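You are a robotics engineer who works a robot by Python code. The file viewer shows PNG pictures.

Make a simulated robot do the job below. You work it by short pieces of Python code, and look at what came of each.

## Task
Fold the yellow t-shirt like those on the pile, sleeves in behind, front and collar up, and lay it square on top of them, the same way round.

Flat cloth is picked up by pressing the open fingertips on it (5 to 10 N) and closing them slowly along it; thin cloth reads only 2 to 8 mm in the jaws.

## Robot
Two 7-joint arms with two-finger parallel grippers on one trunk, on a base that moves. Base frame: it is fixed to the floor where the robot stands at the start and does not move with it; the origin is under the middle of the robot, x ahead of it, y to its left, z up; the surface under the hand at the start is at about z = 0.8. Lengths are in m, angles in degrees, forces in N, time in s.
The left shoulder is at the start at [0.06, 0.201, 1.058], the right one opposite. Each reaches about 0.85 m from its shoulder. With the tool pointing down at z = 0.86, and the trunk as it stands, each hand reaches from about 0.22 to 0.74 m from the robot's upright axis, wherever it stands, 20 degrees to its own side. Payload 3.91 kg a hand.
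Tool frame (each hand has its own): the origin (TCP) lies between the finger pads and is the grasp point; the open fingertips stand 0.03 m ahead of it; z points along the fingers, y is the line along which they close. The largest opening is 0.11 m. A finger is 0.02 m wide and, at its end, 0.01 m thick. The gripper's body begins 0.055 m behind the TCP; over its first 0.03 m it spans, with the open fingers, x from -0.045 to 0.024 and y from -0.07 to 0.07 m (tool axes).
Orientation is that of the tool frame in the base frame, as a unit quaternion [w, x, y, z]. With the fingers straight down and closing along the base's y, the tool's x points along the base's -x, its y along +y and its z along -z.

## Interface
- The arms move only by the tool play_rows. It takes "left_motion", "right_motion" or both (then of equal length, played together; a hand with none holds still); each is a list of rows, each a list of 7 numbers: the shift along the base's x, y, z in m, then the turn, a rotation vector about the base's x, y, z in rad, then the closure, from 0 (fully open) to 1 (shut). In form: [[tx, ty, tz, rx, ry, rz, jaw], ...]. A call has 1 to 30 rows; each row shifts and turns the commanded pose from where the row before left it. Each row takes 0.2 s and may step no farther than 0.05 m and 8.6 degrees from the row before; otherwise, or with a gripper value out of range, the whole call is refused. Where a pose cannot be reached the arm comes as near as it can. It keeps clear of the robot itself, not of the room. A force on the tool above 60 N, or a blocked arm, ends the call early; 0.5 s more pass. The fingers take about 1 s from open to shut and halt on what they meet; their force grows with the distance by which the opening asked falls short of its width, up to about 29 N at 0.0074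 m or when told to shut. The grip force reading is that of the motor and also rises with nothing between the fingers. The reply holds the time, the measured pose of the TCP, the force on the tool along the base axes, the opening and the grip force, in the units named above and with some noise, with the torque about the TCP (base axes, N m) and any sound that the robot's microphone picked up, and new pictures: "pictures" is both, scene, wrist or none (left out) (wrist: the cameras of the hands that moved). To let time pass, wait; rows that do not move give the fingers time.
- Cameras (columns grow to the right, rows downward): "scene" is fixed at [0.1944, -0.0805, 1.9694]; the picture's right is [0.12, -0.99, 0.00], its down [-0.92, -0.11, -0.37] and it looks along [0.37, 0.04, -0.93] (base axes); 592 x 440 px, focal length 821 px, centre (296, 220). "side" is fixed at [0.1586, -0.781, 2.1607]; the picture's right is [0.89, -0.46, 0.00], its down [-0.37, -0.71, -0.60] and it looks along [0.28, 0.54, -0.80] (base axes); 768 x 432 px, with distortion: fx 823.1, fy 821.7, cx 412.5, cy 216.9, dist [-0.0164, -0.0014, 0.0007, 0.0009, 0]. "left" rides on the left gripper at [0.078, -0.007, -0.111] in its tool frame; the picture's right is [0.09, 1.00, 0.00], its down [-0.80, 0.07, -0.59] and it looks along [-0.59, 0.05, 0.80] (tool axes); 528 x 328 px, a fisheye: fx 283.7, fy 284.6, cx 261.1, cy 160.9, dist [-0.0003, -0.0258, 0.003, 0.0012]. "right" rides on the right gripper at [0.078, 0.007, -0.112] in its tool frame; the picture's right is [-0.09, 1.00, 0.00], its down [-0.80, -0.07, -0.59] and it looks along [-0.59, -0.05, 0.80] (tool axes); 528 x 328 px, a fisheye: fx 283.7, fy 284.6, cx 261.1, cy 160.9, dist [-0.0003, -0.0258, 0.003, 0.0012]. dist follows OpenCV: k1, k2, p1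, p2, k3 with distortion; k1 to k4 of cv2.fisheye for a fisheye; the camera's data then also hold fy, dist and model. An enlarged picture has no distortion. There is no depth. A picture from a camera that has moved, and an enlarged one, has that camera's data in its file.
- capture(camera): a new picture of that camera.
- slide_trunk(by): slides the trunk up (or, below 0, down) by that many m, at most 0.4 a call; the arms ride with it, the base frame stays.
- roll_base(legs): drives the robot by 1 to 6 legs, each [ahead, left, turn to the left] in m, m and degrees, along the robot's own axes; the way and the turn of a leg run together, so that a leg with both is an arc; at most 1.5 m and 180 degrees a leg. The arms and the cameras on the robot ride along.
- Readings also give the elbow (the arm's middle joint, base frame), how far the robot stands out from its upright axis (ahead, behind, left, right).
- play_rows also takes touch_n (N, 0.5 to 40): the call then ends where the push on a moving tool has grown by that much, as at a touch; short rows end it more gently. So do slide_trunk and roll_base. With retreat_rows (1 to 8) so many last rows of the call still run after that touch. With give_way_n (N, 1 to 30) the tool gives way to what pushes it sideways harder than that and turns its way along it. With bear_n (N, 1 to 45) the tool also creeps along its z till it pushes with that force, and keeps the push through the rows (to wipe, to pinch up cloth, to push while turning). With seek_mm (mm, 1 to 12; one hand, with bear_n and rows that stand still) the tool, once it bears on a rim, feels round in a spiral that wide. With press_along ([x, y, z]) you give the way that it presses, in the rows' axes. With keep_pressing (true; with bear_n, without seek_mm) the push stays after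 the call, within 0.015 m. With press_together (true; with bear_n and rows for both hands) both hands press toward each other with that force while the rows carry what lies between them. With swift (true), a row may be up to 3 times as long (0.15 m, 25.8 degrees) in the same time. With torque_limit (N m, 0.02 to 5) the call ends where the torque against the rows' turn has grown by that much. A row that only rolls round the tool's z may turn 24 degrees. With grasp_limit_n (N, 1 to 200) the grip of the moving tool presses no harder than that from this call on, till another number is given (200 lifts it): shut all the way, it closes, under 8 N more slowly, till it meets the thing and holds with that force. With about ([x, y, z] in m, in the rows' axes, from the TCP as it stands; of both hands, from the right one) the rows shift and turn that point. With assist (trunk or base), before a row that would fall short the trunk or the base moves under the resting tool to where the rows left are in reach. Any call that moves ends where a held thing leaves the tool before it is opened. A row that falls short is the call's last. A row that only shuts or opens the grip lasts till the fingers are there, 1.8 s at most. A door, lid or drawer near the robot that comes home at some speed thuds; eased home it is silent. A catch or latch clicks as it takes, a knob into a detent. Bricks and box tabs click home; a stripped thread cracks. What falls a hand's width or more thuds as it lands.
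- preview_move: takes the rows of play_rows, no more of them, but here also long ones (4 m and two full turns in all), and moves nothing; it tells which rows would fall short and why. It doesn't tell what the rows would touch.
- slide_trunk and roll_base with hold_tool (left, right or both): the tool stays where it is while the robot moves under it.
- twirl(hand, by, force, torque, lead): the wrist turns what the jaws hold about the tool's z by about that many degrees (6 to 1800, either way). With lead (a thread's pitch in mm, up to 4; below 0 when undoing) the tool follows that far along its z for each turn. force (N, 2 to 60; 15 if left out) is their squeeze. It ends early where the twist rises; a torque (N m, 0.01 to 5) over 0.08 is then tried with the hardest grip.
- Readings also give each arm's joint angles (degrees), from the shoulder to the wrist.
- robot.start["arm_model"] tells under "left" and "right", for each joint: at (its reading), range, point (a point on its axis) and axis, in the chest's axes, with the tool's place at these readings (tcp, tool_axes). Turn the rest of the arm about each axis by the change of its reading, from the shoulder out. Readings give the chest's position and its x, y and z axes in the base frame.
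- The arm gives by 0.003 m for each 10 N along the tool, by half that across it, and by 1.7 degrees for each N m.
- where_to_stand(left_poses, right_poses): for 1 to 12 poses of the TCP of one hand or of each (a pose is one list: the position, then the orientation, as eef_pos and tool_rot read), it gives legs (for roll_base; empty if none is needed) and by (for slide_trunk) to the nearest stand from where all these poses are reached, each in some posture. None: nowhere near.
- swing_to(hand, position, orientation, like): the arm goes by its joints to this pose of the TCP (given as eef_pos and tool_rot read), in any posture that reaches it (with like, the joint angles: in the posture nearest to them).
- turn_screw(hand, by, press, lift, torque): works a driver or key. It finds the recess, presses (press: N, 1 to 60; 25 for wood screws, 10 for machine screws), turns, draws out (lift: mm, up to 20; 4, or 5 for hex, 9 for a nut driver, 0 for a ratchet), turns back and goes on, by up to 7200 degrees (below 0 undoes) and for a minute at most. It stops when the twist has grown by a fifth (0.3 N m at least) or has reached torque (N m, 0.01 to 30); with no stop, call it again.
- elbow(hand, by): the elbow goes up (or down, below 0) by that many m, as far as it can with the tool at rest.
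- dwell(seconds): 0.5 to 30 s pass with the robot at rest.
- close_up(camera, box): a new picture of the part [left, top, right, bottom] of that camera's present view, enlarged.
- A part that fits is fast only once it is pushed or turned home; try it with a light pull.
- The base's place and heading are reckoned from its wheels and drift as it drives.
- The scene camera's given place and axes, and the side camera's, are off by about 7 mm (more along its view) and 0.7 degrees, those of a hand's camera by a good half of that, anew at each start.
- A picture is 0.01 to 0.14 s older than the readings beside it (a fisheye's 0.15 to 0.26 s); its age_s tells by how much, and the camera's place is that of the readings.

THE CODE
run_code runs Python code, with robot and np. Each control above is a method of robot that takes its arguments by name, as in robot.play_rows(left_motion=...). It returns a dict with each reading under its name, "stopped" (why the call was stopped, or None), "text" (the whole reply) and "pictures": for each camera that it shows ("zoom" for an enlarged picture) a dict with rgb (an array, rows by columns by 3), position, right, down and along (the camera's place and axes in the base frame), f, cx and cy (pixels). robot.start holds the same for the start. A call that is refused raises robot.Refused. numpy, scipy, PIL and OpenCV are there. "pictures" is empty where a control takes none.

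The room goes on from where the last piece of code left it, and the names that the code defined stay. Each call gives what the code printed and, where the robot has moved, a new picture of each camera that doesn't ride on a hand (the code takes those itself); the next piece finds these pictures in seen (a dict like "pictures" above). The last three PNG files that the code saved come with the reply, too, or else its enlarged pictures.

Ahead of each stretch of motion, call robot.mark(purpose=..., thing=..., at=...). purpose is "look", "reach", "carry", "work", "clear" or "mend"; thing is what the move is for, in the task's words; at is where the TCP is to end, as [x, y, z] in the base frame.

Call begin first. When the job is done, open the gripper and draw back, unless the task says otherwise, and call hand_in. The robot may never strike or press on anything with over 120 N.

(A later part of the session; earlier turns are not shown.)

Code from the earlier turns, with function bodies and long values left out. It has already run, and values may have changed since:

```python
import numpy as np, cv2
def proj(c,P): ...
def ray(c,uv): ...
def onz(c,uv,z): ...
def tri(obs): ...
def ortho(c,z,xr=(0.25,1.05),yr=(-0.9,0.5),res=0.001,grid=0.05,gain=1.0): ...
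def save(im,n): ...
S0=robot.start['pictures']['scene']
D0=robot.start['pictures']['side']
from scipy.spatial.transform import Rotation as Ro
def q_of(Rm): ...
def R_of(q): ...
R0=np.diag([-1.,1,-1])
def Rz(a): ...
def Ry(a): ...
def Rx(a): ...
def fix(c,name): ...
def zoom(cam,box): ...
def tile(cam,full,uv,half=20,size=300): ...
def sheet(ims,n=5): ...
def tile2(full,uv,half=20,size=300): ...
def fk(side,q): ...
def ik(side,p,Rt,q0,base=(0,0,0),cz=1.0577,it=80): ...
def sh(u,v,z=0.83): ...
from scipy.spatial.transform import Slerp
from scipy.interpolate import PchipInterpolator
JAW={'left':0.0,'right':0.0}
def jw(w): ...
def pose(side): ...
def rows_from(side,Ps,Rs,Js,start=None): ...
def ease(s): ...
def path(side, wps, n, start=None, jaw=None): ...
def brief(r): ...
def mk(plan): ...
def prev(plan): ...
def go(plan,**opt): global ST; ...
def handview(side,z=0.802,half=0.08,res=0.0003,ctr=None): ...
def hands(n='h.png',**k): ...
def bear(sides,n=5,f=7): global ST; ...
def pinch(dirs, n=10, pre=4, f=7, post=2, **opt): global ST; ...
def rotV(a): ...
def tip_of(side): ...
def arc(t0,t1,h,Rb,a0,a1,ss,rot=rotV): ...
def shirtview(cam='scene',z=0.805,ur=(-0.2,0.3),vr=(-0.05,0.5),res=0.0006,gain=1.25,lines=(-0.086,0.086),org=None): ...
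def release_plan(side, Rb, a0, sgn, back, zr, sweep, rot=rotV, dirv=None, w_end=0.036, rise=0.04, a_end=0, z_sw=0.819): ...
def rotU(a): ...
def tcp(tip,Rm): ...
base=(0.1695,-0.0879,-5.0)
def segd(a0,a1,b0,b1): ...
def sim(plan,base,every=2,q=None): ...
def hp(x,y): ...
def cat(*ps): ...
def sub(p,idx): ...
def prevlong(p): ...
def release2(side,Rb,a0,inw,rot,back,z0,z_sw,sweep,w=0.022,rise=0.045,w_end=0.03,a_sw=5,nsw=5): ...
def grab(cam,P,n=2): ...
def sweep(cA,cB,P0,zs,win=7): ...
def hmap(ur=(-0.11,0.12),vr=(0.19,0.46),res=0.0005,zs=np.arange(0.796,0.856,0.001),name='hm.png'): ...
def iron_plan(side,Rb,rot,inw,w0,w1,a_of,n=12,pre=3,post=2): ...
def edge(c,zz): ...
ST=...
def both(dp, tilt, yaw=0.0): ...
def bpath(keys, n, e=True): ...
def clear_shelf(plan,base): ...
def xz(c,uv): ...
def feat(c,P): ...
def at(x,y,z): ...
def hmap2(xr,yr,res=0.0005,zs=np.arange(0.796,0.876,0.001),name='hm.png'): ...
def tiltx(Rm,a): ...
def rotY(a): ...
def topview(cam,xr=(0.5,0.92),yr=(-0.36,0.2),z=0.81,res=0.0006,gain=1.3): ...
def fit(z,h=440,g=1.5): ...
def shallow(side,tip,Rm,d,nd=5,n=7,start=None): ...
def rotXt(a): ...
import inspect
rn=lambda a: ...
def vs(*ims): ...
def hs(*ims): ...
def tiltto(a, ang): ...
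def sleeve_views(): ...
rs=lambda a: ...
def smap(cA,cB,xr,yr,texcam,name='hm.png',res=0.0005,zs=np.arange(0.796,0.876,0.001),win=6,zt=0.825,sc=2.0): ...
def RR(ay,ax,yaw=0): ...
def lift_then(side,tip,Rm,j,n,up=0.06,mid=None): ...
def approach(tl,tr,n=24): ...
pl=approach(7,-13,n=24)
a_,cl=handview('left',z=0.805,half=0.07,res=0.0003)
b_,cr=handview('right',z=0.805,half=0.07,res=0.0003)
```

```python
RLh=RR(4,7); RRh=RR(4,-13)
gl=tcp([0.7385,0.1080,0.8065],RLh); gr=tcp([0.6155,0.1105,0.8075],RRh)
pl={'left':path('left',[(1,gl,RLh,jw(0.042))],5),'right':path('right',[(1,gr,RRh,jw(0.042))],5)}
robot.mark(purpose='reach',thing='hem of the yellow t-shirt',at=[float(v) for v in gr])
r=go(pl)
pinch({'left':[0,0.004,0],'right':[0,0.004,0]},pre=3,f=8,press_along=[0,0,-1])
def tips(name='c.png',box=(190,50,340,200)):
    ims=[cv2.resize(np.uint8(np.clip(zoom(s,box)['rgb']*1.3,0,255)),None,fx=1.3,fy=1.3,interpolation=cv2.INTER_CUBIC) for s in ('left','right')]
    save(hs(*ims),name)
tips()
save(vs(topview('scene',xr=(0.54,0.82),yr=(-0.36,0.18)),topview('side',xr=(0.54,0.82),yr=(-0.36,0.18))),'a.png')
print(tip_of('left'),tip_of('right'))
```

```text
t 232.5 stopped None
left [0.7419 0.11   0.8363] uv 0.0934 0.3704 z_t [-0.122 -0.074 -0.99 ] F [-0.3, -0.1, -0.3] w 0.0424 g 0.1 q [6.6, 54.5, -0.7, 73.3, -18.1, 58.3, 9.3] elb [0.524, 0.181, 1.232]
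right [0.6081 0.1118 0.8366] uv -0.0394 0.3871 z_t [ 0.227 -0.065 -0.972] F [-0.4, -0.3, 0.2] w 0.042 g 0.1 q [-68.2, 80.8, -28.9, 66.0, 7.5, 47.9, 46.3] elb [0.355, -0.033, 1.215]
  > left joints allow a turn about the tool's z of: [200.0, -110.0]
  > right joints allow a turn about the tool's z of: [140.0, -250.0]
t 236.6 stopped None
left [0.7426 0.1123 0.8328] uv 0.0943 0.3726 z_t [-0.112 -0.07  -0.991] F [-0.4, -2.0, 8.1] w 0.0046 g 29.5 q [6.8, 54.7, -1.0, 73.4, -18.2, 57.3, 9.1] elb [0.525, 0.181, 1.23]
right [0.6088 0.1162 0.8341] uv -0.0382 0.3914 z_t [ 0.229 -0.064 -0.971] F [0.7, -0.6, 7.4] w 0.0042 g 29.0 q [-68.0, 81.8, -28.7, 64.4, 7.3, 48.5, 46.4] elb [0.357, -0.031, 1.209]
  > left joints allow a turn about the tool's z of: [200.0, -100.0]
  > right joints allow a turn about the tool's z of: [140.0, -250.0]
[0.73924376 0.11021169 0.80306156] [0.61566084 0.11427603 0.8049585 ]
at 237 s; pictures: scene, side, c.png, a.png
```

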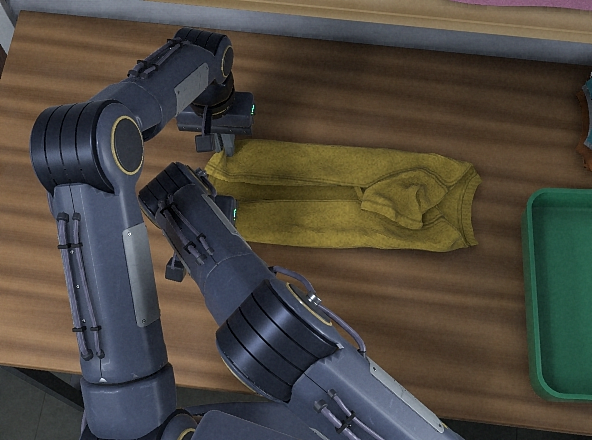

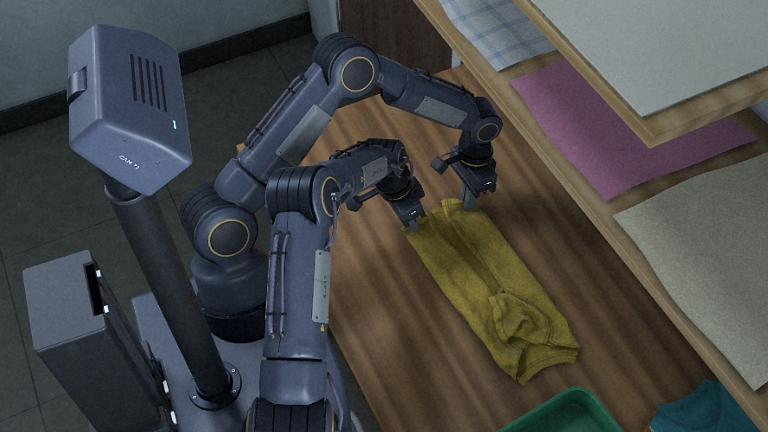

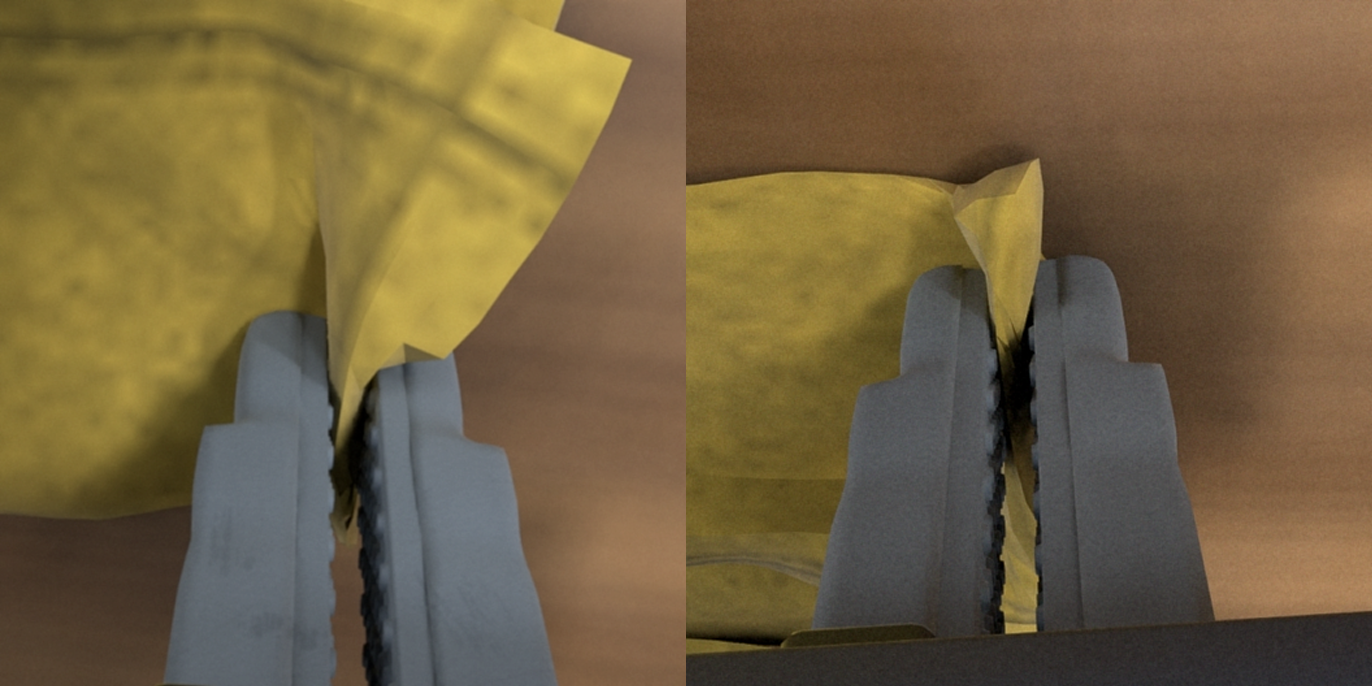

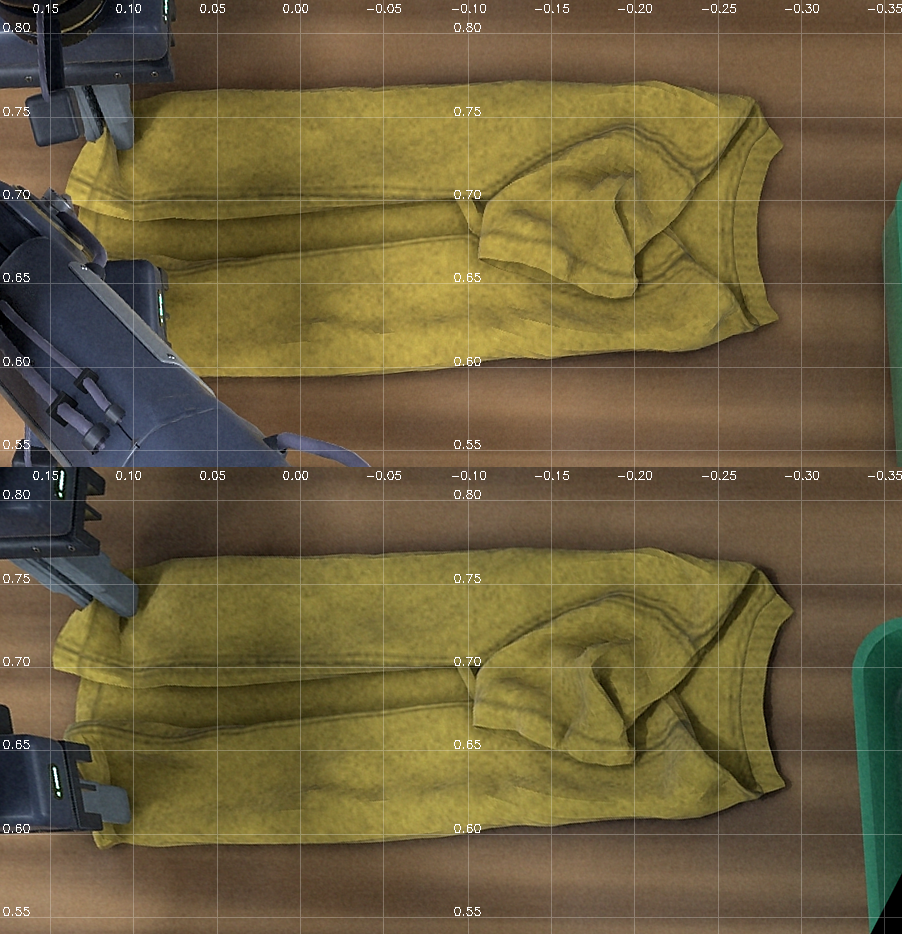

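```python
def fold_arc(side,t1,h,ay0,ay1,ax0,ax1,ss):
    t0=tip_of(side); Ps=[];Rs=[]
    for s in ss:
        w=0.5*s+0.5*(1-np.cos(np.pi*s))/2
        t=t0+(np.array(t1)-t0)*w+np.array([0,0,h*np.sin(np.pi*s)**0.9 if 0<s<1 else 0])
        Rm=RR(ay0+(ay1-ay0)*s**1.5,ax0+(ax1-ax0)*s); Ps.append(t-0.03*Rm[:,2]); Rs.append(Rm)
    return np.array(Ps),np.array(Rs),[1.0]*len(ss)
ss=ease(np.arange(1,25)/24)
for ay,al,ar in ((-22,-14,-29),(-22,-18,-32),(-15,-13,-28)):
    pl={'left':fold_arc('left',[0.748,-0.227,0.831],0.118,4,ay,7,al,ss),'right':fold_arc('right',[0.6245,-0.224,0.833],0.118,4,ay,-13,ar,ss)}
    print(ay,al,ar); prev(pl)
pl={'left':fold_arc('left',[0.748,-0.227,0.831],0.118,4,-22,7,-14,ss),'right':fold_arc('right',[0.6245,-0.224,0.833],0.118,4,-22,-13,-29,ss)}
q=sim(pl,base,3); clear_shelf(pl,base)
```

```text
-22 -14 -29
preview: every row is in reach
-22 -18 -32
preview: every row is in reach
-15 -13 -28
preview: every row is in reach
0 gap 0.119 ('l', [6.0, 54.0, -1.0, 73.0, -18.0, 58.0, 9.0], 'e 0.000', 'elb', [0.52, 0.18, 1.23], 'wr', [0.77, 0.12, 1.05]) ('r', [-68.0, 81.0, -29.0, 65.0, 7.0, 49.0, 46.0], 'e 0.000', 'elb', [0.36, -0.03, 1.22], 'wr', [0.56, 0.13, 1.04])
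3 gap 0.125 ('l', [2.0, 50.0, -1.0, 75.0, -19.0, 60.0, 13.0], 'e 0.000', 'elb', [0.51, 0.17, 1.26], 'wr', [0.76, 0.1, 1.08]) ('r', [-70.0, 74.0, -30.0, 72.0, 6.0, 47.0, 45.0], 'e 0.000', 'elb', [0.35, -0.05, 1.25], 'wr', [0.56, 0.1, 1.08])
6 gap 0.120 ('l', [-5.0, 47.0, -2.0, 76.0, -20.0, 62.0, 19.0], 'e 0.000', 'elb', [0.5, 0.14, 1.28], 'wr', [0.75, 0.05, 1.13]) ('r', [-70.0, 64.0, -32.0, 82.0, 5.0, 43.0, 42.0], 'e 0.000', 'elb', [0.33, -0.08, 1.29], 'wr', [0.55, 0.05, 1.12])
9 gap 0.121 ('l', [-15.0, 47.0, -3.0, 74.0, -22.0, 64.0, 28.0], 'e 0.000', 'elb', [0.49, 0.11, 1.29], 'wr', [0.74, -0.02, 1.16]) ('r', [-69.0, 53.0, -34.0, 95.0, 4.0, 36.0, 37.0], 'e 0.000', 'elb', [0.32, -0.13, 1.34], 'wr', [0.54, -0.02, 1.15])
12 gap 0.128 ('l', [-24.0, 53.0, -4.0, 68.0, -25.0, 68.0, 37.0], 'e 0.000', 'elb', [0.49, 0.05, 1.29], 'wr', [0.73, -0.11, 1.17]) ('r', [-64.0, 43.0, -35.0, 107.0, 2.0, 26.0, 30.0], 'e 0.000', 'elb', [0.32, -0.2, 1.36], 'wr', [0.53, -0.1, 1.15])
15 gap 0.134 ('l', [-32.0, 62.0, -6.0, 60.0, -28.0, 70.0, 44.0], 'e 0.000', 'elb', [0.49, -0.01, 1.26], 'wr', [0.71, -0.19, 1.15]) ('r', [-50.0, 35.0, -29.0, 117.0, 2.0, 14.0, 19.0], 'e 0.000', 'elb', [0.34, -0.26, 1.37], 'wr', [0.53, -0.19, 1.13])
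18 gap 0.137 ('l', [-37.0, 72.0, -8.0, 51.0, -30.0, 73.0, 48.0], 'e 0.000', 'elb', [0.49, -0.06, 1.22], 'wr', [0.7, -0.26, 1.11]) ('r', [-27.0, 33.0, -15.0, 123.0, 2.0, 2.0, 9.0], 'e 0.000', 'elb', [0.37, -0.33, 1.35], 'wr', [0.52, -0.25, 1.09])
21 gap 0.137 ('l', [-39.0, 81.0, -9.0, 43.0, -32.0, 75.0, 50.0], 'e 0.000', 'elb', [0.49, -0.09, 1.18], 'wr', [0.69, -0.3, 1.07]) ('r', [-6.0, 36.0, -1.0, 125.0, -4.0, -7.0, 5.0], 'e 0.000', 'elb', [0.4, -0.38, 1.32], 'wr', [0.51, -0.29, 1.05])
23 gap 0.136 ('l', [-39.0, 85.0, -10.0, 39.0, -33.0, 76.0, 51.0], 'e 0.000', 'elb', [0.49, -0.11, 1.16], 'wr', [0.69, -0.31, 1.04]) ('r', [2.0, 40.0, 4.0, 125.0, -8.0, -11.0, 4.0], 'e 0.000', 'elb', [0.42, -0.41, 1.3], 'wr', [0.51, -0.3, 1.02])
link axes to shelf: 0.081
at 237 s; pictures: scene, side
```

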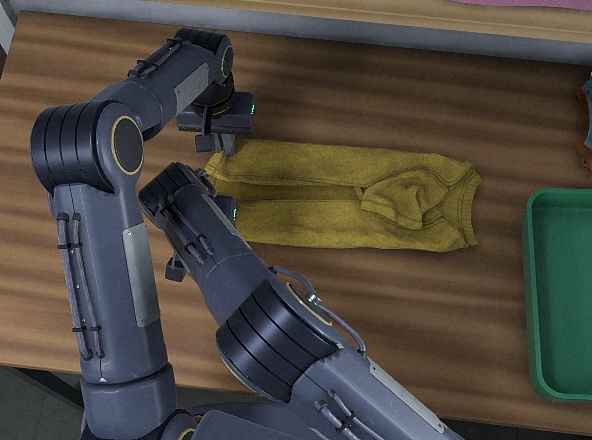

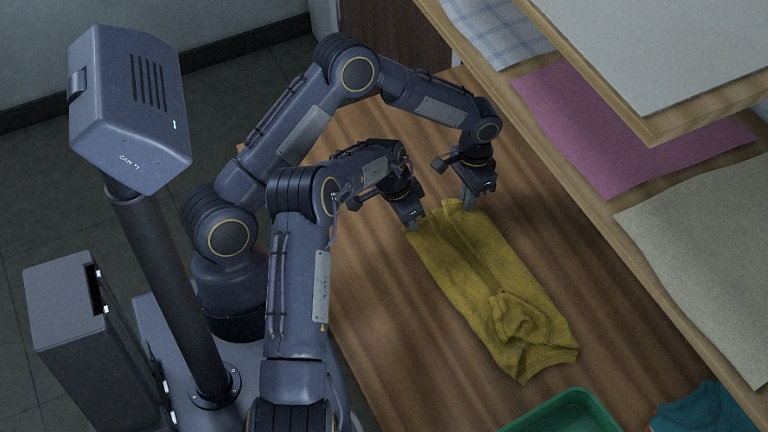

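```python
def fold_arc(side,t1,h,ay0,ay1,ax0,ax1,ss):
    t0=tip_of(side); Ps=[];Rs=[]
    for s in ss:
        w=0.5*s+0.5*(1-np.cos(np.pi*s))/2
        t=t0+(np.array(t1)-t0)*w+np.array([0,0,h*np.sin(np.pi*s)**0.9 if 0<s<1 else 0])
        Rm=RR(ay0+(ay1-ay0)*s**1.5,ax0+(ax1-ax0)*np.sin(np.pi*s/2)); Ps.append(t-0.03*Rm[:,2]); Rs.append(Rm)
    return np.array(Ps),np.array(Rs),[1.0]*len(ss)
pl={'left':fold_arc('left',[0.748,-0.222,0.836],0.104,4,-22,7,-14,ss),'right':fold_arc('right',[0.6245,-0.219,0.838],0.104,4,-22,-13,-29,ss)}
t=prev(pl); c=clear_shelf(pl,base)
assert 'every row' in t and c>0.085
robot.mark(purpose='work',thing='hem of the yellow t-shirt',at=[float(v) for v in pl['right'][0][-1]])
r=go(pl)
save(vs(topview('scene',xr=(0.54,0.82),yr=(-0.36,0.04),z=0.82,res=0.0005),topview('side',xr=(0.54,0.82),yr=(-0.36,0.04),z=0.82,res=0.0005)),'a.png')
a_,cl=handview('left',z=0.815,half=0.1,res=0.0004); b_,cr=handview('right',z=0.815,half=0.1,res=0.0004); save(vs(a_,b_),'c.png')
```

```text
preview: every row is in reach
link axes to shelf: 0.090
t 242.6 stopped None
left [ 0.7401 -0.2322  0.8596] uv 0.0534 0.0305 z_t [ 0.235  0.366 -0.9  ] F [-0.1, -0.2, -0.6] w 0.0044 g 29.1 q [-39.7, 83.9, -11.3, 41.0, -31.1, 74.8, 50.5] elb [0.485, -0.103, 1.165]
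right [ 0.6102 -0.2301  0.8573] uv -0.0754 0.0471 z_t [ 0.485  0.328 -0.81 ] F [-0.2, -0.3, 0.1] w 0.004 g 29.4 q [-2.5, 39.4, -0.5, 124.8, -16.1, -11.9, 14.4] elb [0.415, -0.393, 1.306]
  > left joints allow a turn about the tool's z of: [230.0, -130.0]
  > right joints allow a turn about the tool's z of: [290.0, -260.0]
at 246 s; pictures: scene, side, a.png, c.png
```

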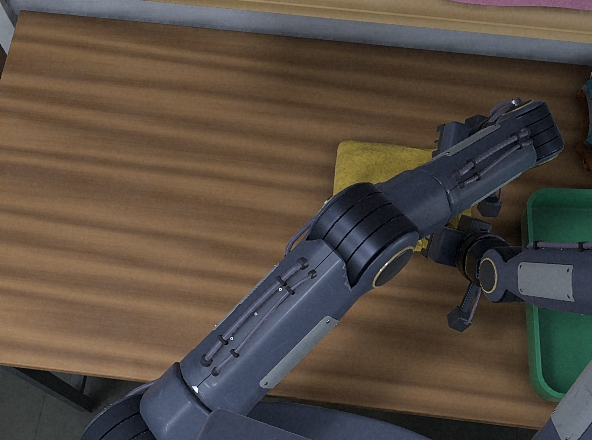

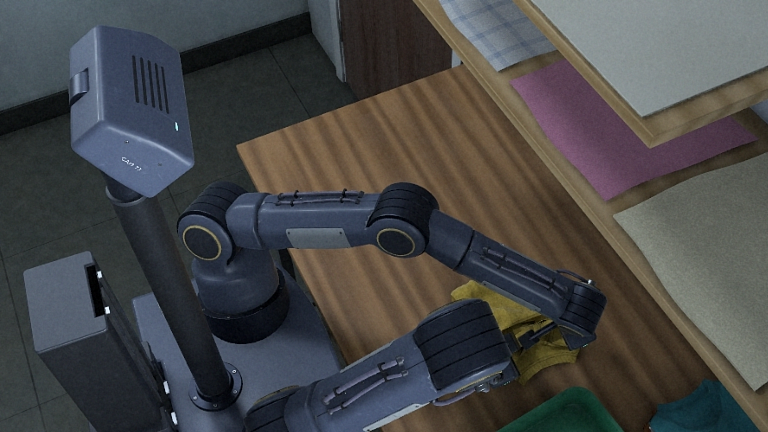

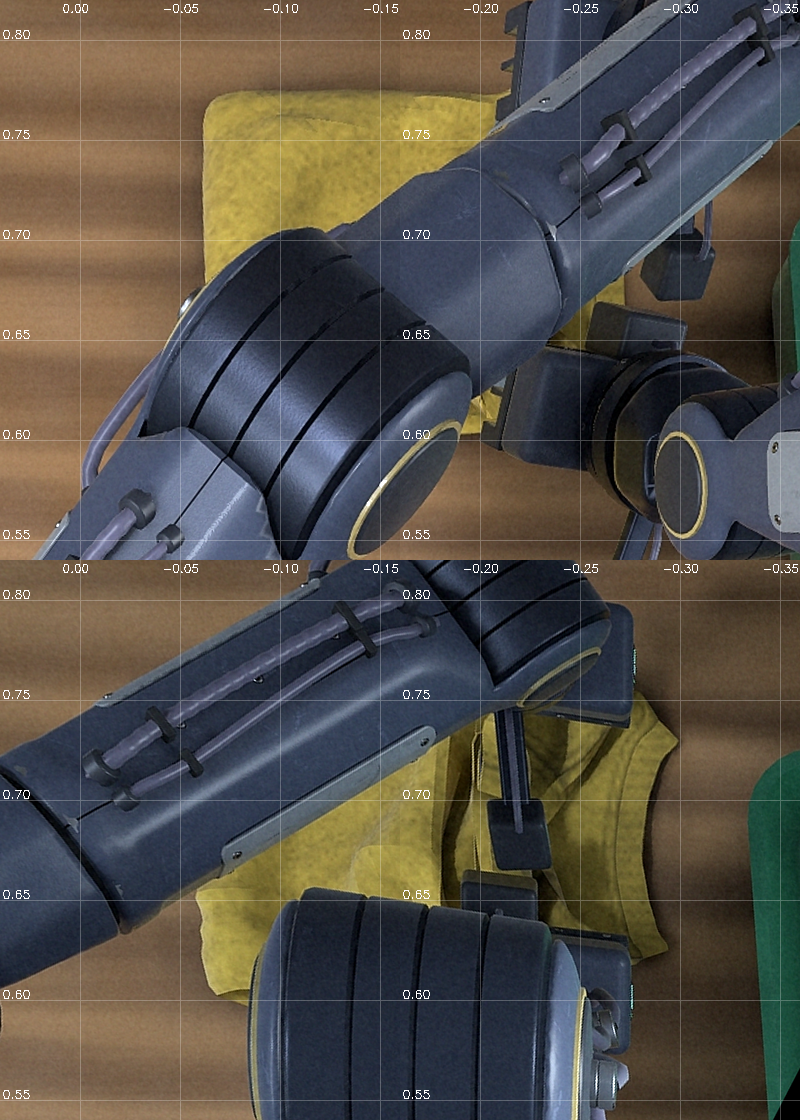

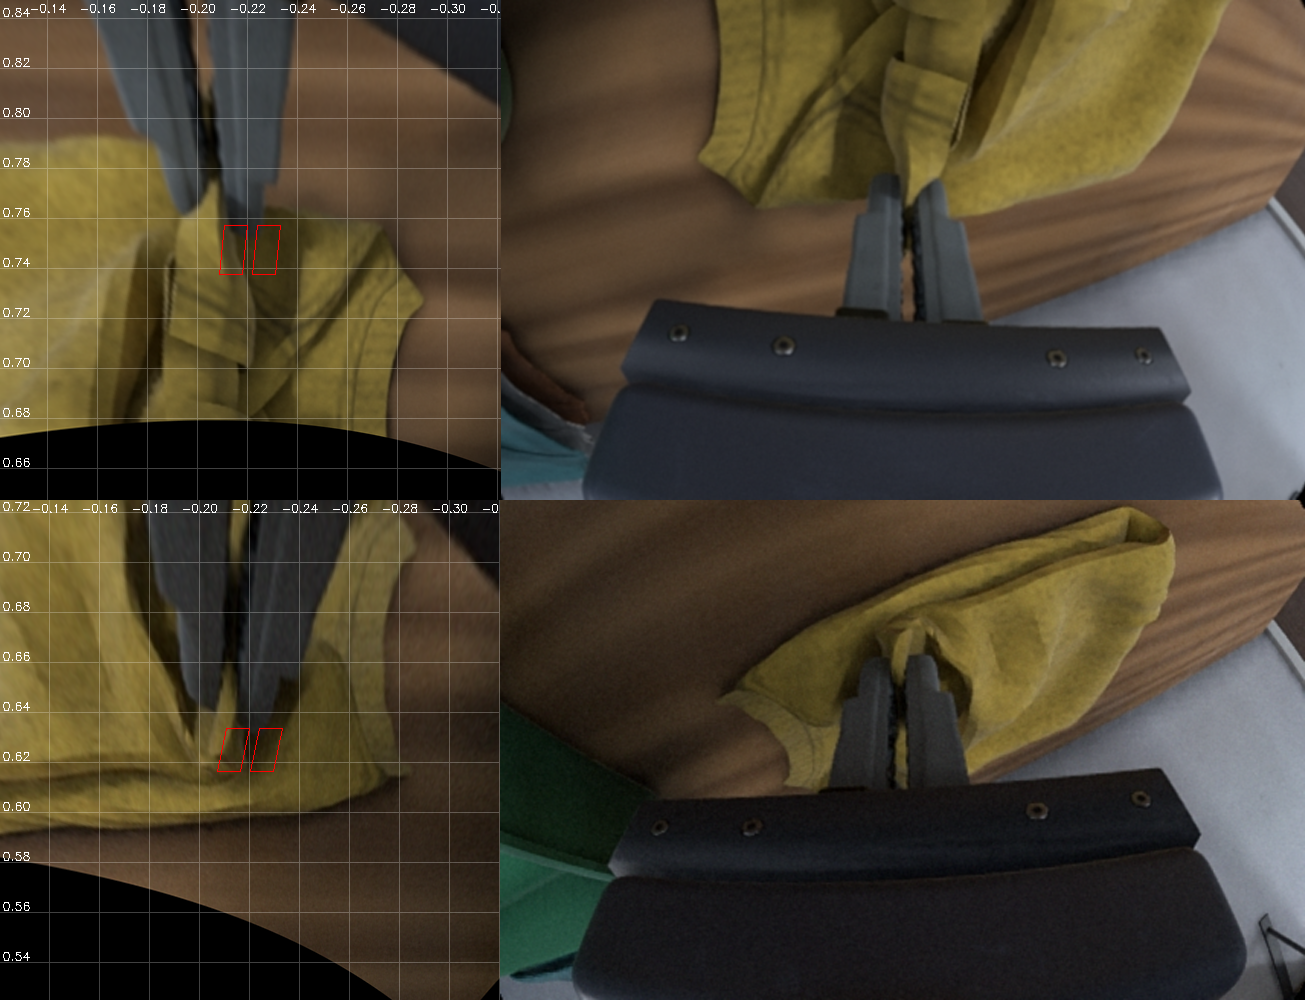

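```python
def by_rear(side,keys,ax,n,inw=np.array([0,-1.,0]),xs=None):
    # keys: (t, dy of rear pad, z of rear tip, tilt about x, opening)
    p,Rm=pose(side); w0=ST[side+'_grip_width']; yi=Rm[:,1]*np.sign(Rm[:,1]@inw); f0=tip_of(side)-yi*w0/2
    K=np.array(keys,float); I=PchipInterpolator(K[:,0],K[:,1:]); Ps=[];Rs=[];Js=[]
    for s in np.arange(1,n+1)/n:
        dy,z,a,w=I(s); wl=I(max(0,s-1.0/n))[3]   # the fingers follow about a row late
        Q=RR(a,ax); y_=Q[:,1]*np.sign(Q[:,1]@inw); f=np.array([f0[0],f0[1]+dy,z])
        Ps.append(f+y_*wl/2-0.03*Q[:,2]); Rs.append(Q); Js.append(jw(w))
    return np.array(Ps),np.array(Rs),Js
print(tip_of('left'),tip_of('right'))
def keys(z0,zs): return [(0,0,z0,-22,0.004),(0.12,0.0,z0+0.001,-20,0.018),(0.25,0.008,z0-0.001,-12,0.022),(0.36,0.004,zs+0.003,-8,0.022),(0.70,-0.052,zs,0,0.020),(0.8,-0.058,zs+0.010,0,0.022),(1,-0.026,0.858,-3,0.048)]
pl={'left':by_rear('left',keys(0.833,0.823),-14,20),'right':by_rear('right',keys(0.834,0.828),-29,20)}
for s in pl:
    P,Q,J=pl[s]; print(s,np.round(P+0.03*Q[:,:,2],3)[::2].tolist())
t=prev(pl)
assert 'every row' in t
robot.mark(purpose='clear',thing='hem of the yellow t-shirt',at=[float(v) for v in pl['right'][0][-1]])
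r=go(pl)
save(vs(topview('scene',xr=(0.54,0.82),yr=(-0.36,0.04),z=0.82,res=0.0005),topview('side',xr=(0.54,0.82),yr=(-0.36,0.04),z=0.82,res=0.0005)),'a.png')
a_,cl=handview('left',z=0.812,half=0.1,res=0.0004); b_,cr=handview('right',z=0.812,half=0.1,res=0.0004); save(vs(a_,b_),'c.png')
```

```text
[ 0.74715301 -0.22120605  0.83259281] [ 0.62476143 -0.220259    0.83298705]
left [[0.747, -0.221, 0.833], [0.747, -0.226, 0.831], [0.747, -0.222, 0.83], [0.747, -0.226, 0.825], [0.747, -0.237, 0.824], [0.747, -0.257, 0.823], [0.747, -0.275, 0.823], [0.747, -0.285, 0.827], [0.747, -0.286, 0.839], [0.747, -0.274, 0.851]]
right [[0.625, -0.22, 0.834], [0.625, -0.225, 0.832], [0.625, -0.221, 0.831], [0.625, -0.225, 0.83], [0.625, -0.236, 0.829], [0.625, -0.256, 0.828], [0.625, -0.275, 0.828], [0.625, -0.284, 0.832], [0.625, -0.285, 0.843], [0.625, -0.273, 0.853]]
preview: every row is in reach
t 254.9 stopped None
left [ 0.7392 -0.2651  0.8863] uv 0.0489 -0.0021 z_t [ 0.24   0.047 -0.97 ] F [-0.3, -0.5, -0.2] w 0.0475 g 0.0 q [-36.5, 74.4, -4.0, 51.1, -27.6, 59.8, 52.6] elb [0.491, -0.065, 1.209]
right [ 0.6097 -0.2642  0.884 ] uv -0.0797 0.0133 z_t [ 0.486  0.039 -0.873] F [-0.4, -0.1, 0.0] w 0.0479 g 0.0 q [-36.5, 38.6, -32.8, 125.1, -2.5, -4.9, 7.6] elb [0.38, -0.281, 1.348]
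  > left joints allow a turn about the tool's z of: [230.0, -140.0]
  > right joints allow a turn about the tool's z of: [250.0, -270.0]
at 255 s; pictures: scene, side, a.png, c.png
```

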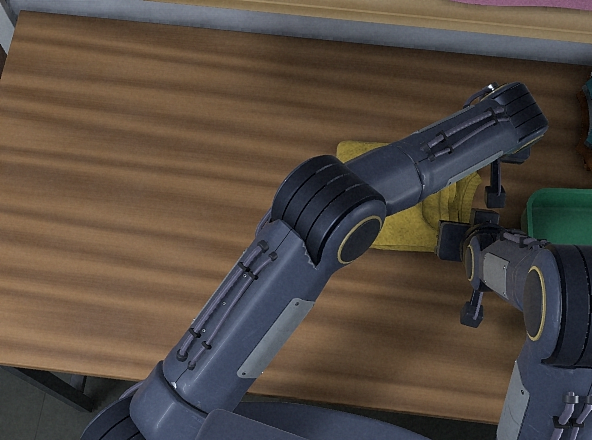

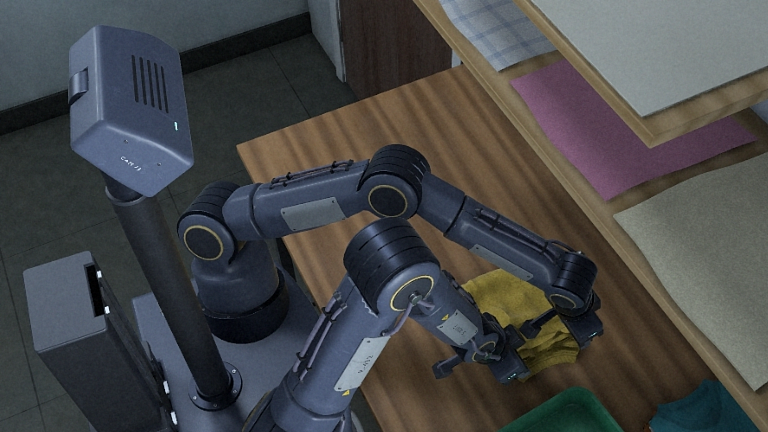

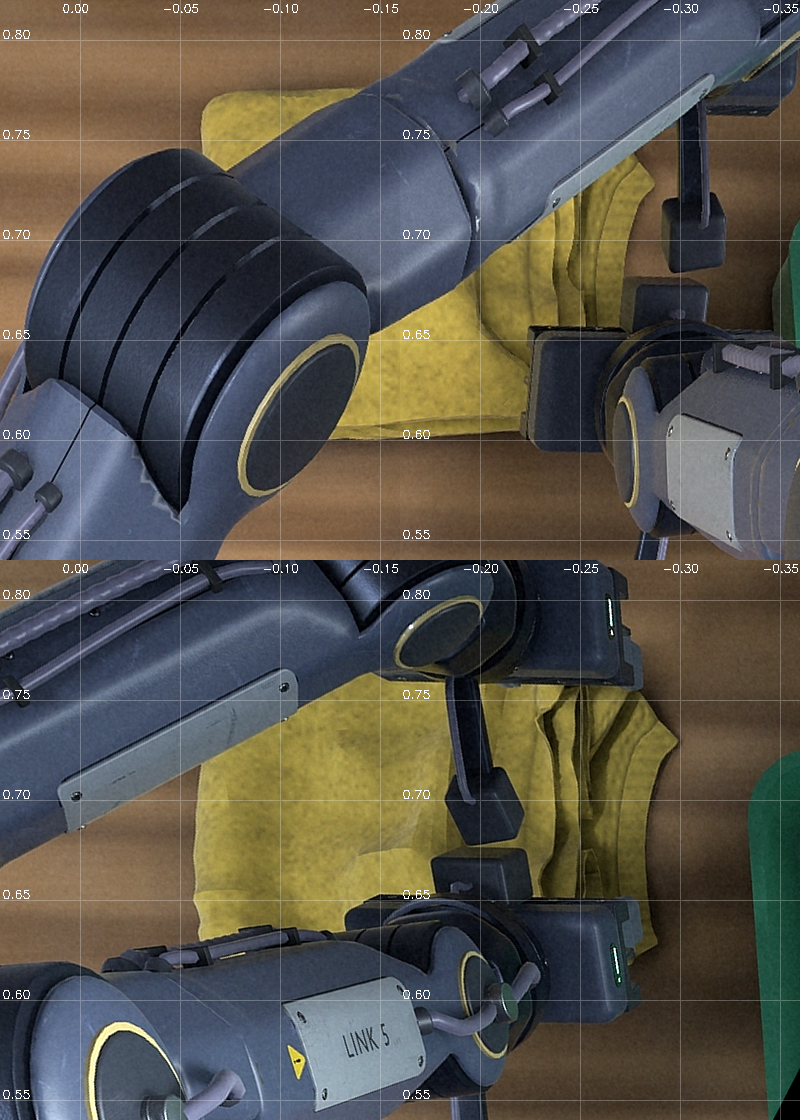

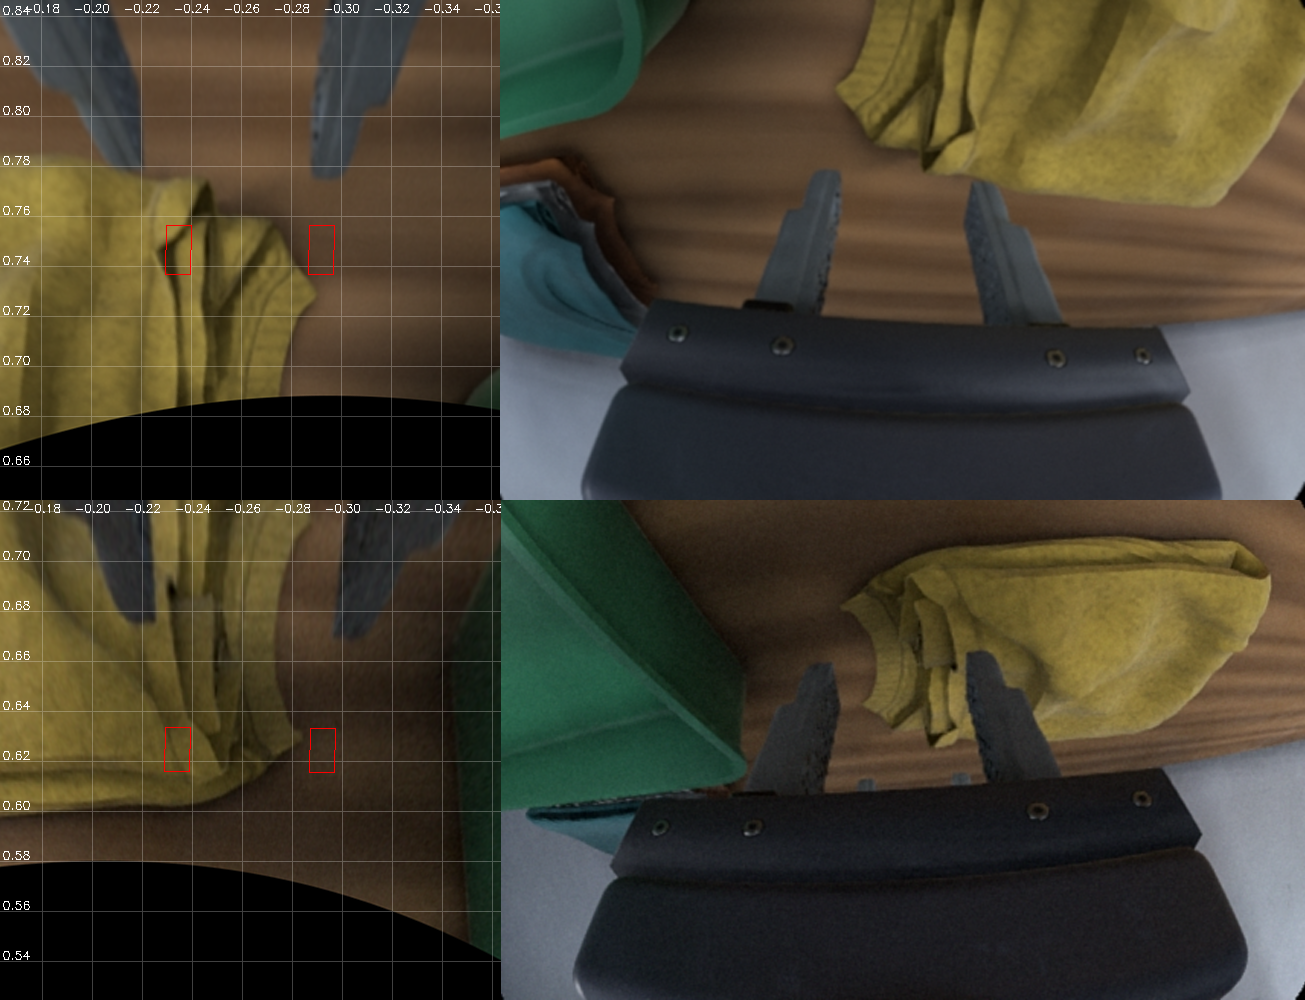

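```python
zl=zoom('left',[190,0,350,160]); zr=zoom('right',[200,20,360,180])
save(hs(*[cv2.resize(np.uint8(np.clip(z['rgb']*1.4,0,255)),None,fx=1.6,fy=1.6,interpolation=cv2.INTER_CUBIC) for z in (zl,zr)]),'c.png')
bs=grab('side',np.array([[x,y,0.82] for x in (0.61,0.77) for y in (-0.19,-0.3)]),3); save(cv2.resize(np.uint8(np.clip(bs['rgb']*1.7,0,255)),None,fx=1.8,fy=1.8,interpolation=cv2.INTER_CUBIC),'b.png')
Z,C=hmap2((0.6,0.79),(-0.31,-0.04))
```

```text
at 255 s; pictures: c.png, b.png, hm.png
```

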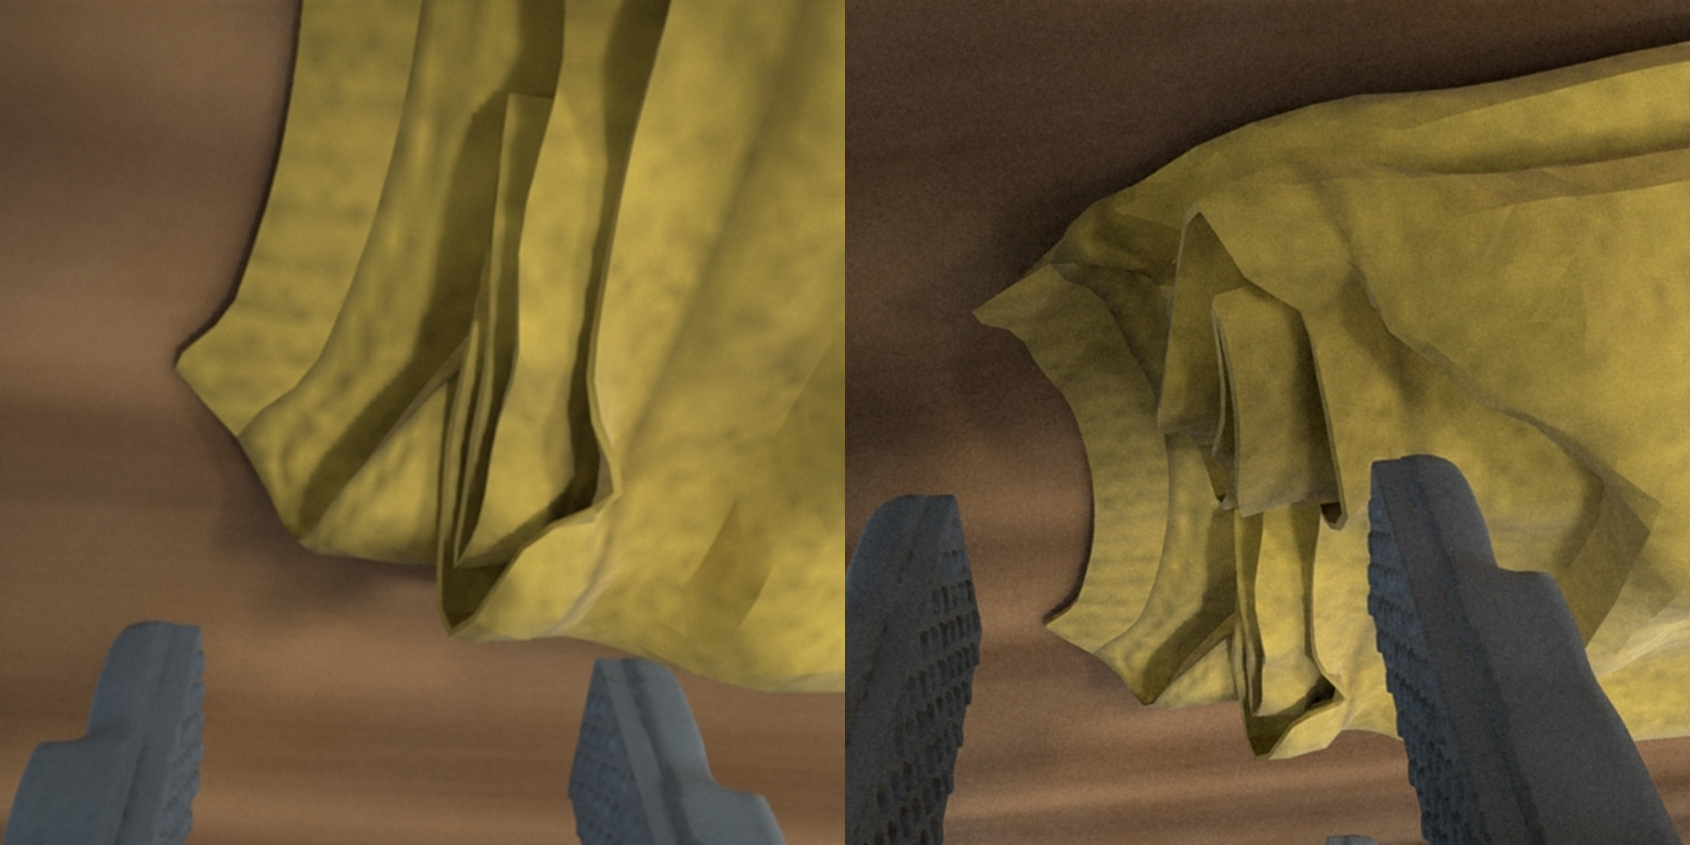

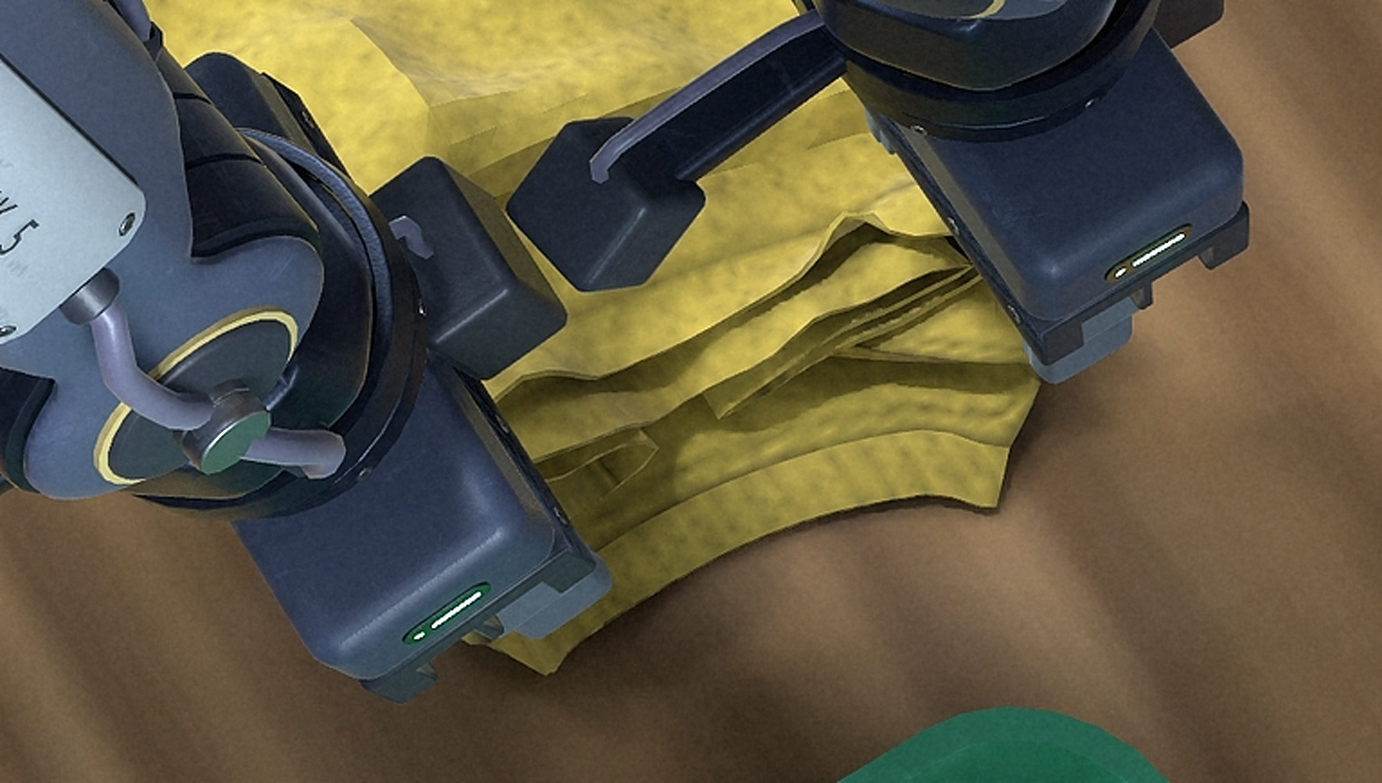

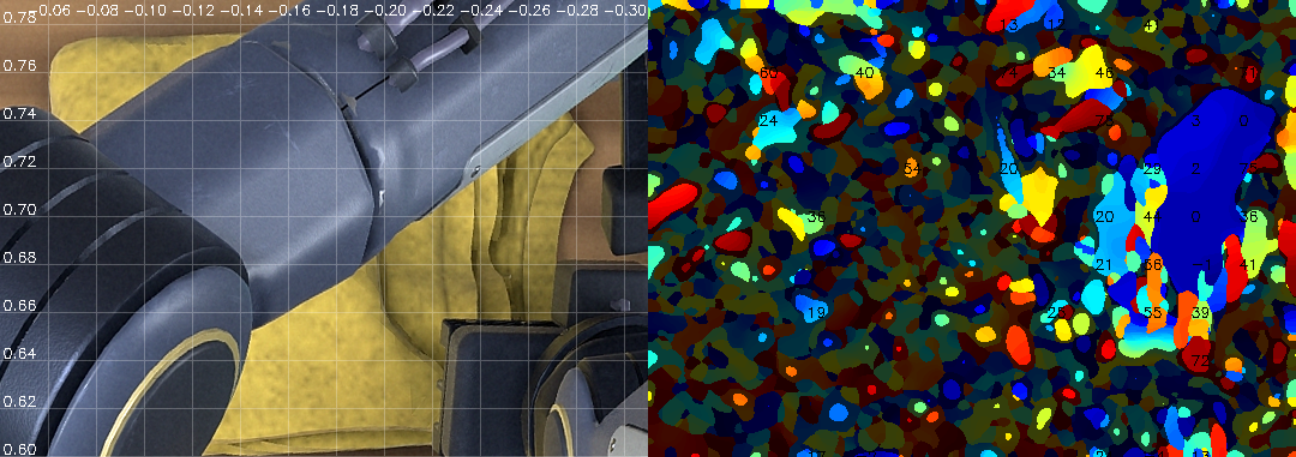

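```python
print(ST['robot x, y, heading'],ST['stands out'],ST['trunk travel left (down, up)'],ST['chest position'])
def P7(tip,Rm): return [float(v) for v in tcp(tip,Rm)]+[float(v) for v in q_of(Rm)]
for al,ar in ((-20,-35),(-28,-42),(-34,-48)):
    L_=[P7([0.915,-0.645,1.015],RR(58,al)),P7([0.915,-0.57,0.955],RR(50,al)),P7([0.915,-0.50,0.88],RR(40,al))]
    R_=[P7([0.793,-0.645,1.015],RR(58,ar)),P7([0.793,-0.57,0.955],RR(50,ar)),P7([0.793,-0.50,0.88],RR(40,ar))]
    print(al,ar,robot.where_to_stand(left_poses=L_,right_poses=R_)['text'])
    for b2 in ((0.1695-0.026,-0.387,-5),(0.1695,-0.39,-5),(0.1695,-0.45,-5),(0.1695,-0.50,-5)):
        out=[]
        for tip,ay in (([0.915,-0.645,1.015],58),([0.915,-0.57,0.955],50),([0.915,-0.50,0.88],40),([0.915,-0.44,0.875],10)):
            Rm=RR(ay,al); w=np.array(tip)-0.235*Rm[:,2]; s_=np.array([b2[0],b2[1],1.058])+Rz(b2[2])@[0.0584,0.2012,0]
            out.append(round(float(np.linalg.norm(w-s_)),3))
        print('   ',b2,out)
save(cv2.resize(np.uint8(np.clip(S0['rgb']*1.5,0,255)),None,fx=1.6,fy=1.6),'a.png')
save(cv2.resize(np.uint8(np.clip(D0['rgb']*1.5,0,255)),None,fx=1.6,fy=1.6),'b.png')
save(hs(*[cv2.resize(np.uint8(np.clip(robot.start['pictures'][s]['rgb']*1.5,0,255)),None,fx=1.5,fy=1.5) for s in ('left','right')]),'c.png')
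```

```text
[0.1656, -0.0868, -5.0] [0.62, 0.29, 0.3, 0.3] [-0.502, 0.088] [0.1684, -0.0883, 1.0572]
-20 -35 legs: [[0.075, -0.225, 0.0], [0.0, 0.0, -30.0]]
by: -0.2
    (0.14350000000000002, -0.387, -5) [0.675, 0.651, 0.638, 0.651]
    (0.1695, -0.39, -5) [0.65, 0.626, 0.612, 0.626]
    (0.1695, -0.45, -5) [0.628, 0.609, 0.598, 0.608]
    (0.1695, -0.5, -5) [0.613, 0.598, 0.592, 0.598]
-28 -42 legs: [[0.075, -0.3, 0.0], [0.0, 0.0, -30.0]]
by: -0.2
    (0.14350000000000002, -0.387, -5) [0.651, 0.626, 0.611, 0.623]
    (0.1695, -0.39, -5) [0.627, 0.601, 0.586, 0.598]
    (0.1695, -0.45, -5) [0.603, 0.582, 0.571, 0.579]
    (0.1695, -0.5, -5) [0.587, 0.57, 0.563, 0.569]
-34 -48 legs: [[0.075, -0.3, 0.0], [0.0, 0.0, -30.0]]
by: -0.2
    (0.14350000000000002, -0.387, -5) [0.637, 0.61, 0.594, 0.604]
    (0.1695, -0.39, -5) [0.612, 0.584, 0.568, 0.579]
    (0.1695, -0.45, -5) [0.587, 0.564, 0.552, 0.559]
    (0.1695, -0.5, -5) [0.569, 0.551, 0.544, 0.548]
at 255 s; pictures: scene, side, a.png, b.png, c.png
```

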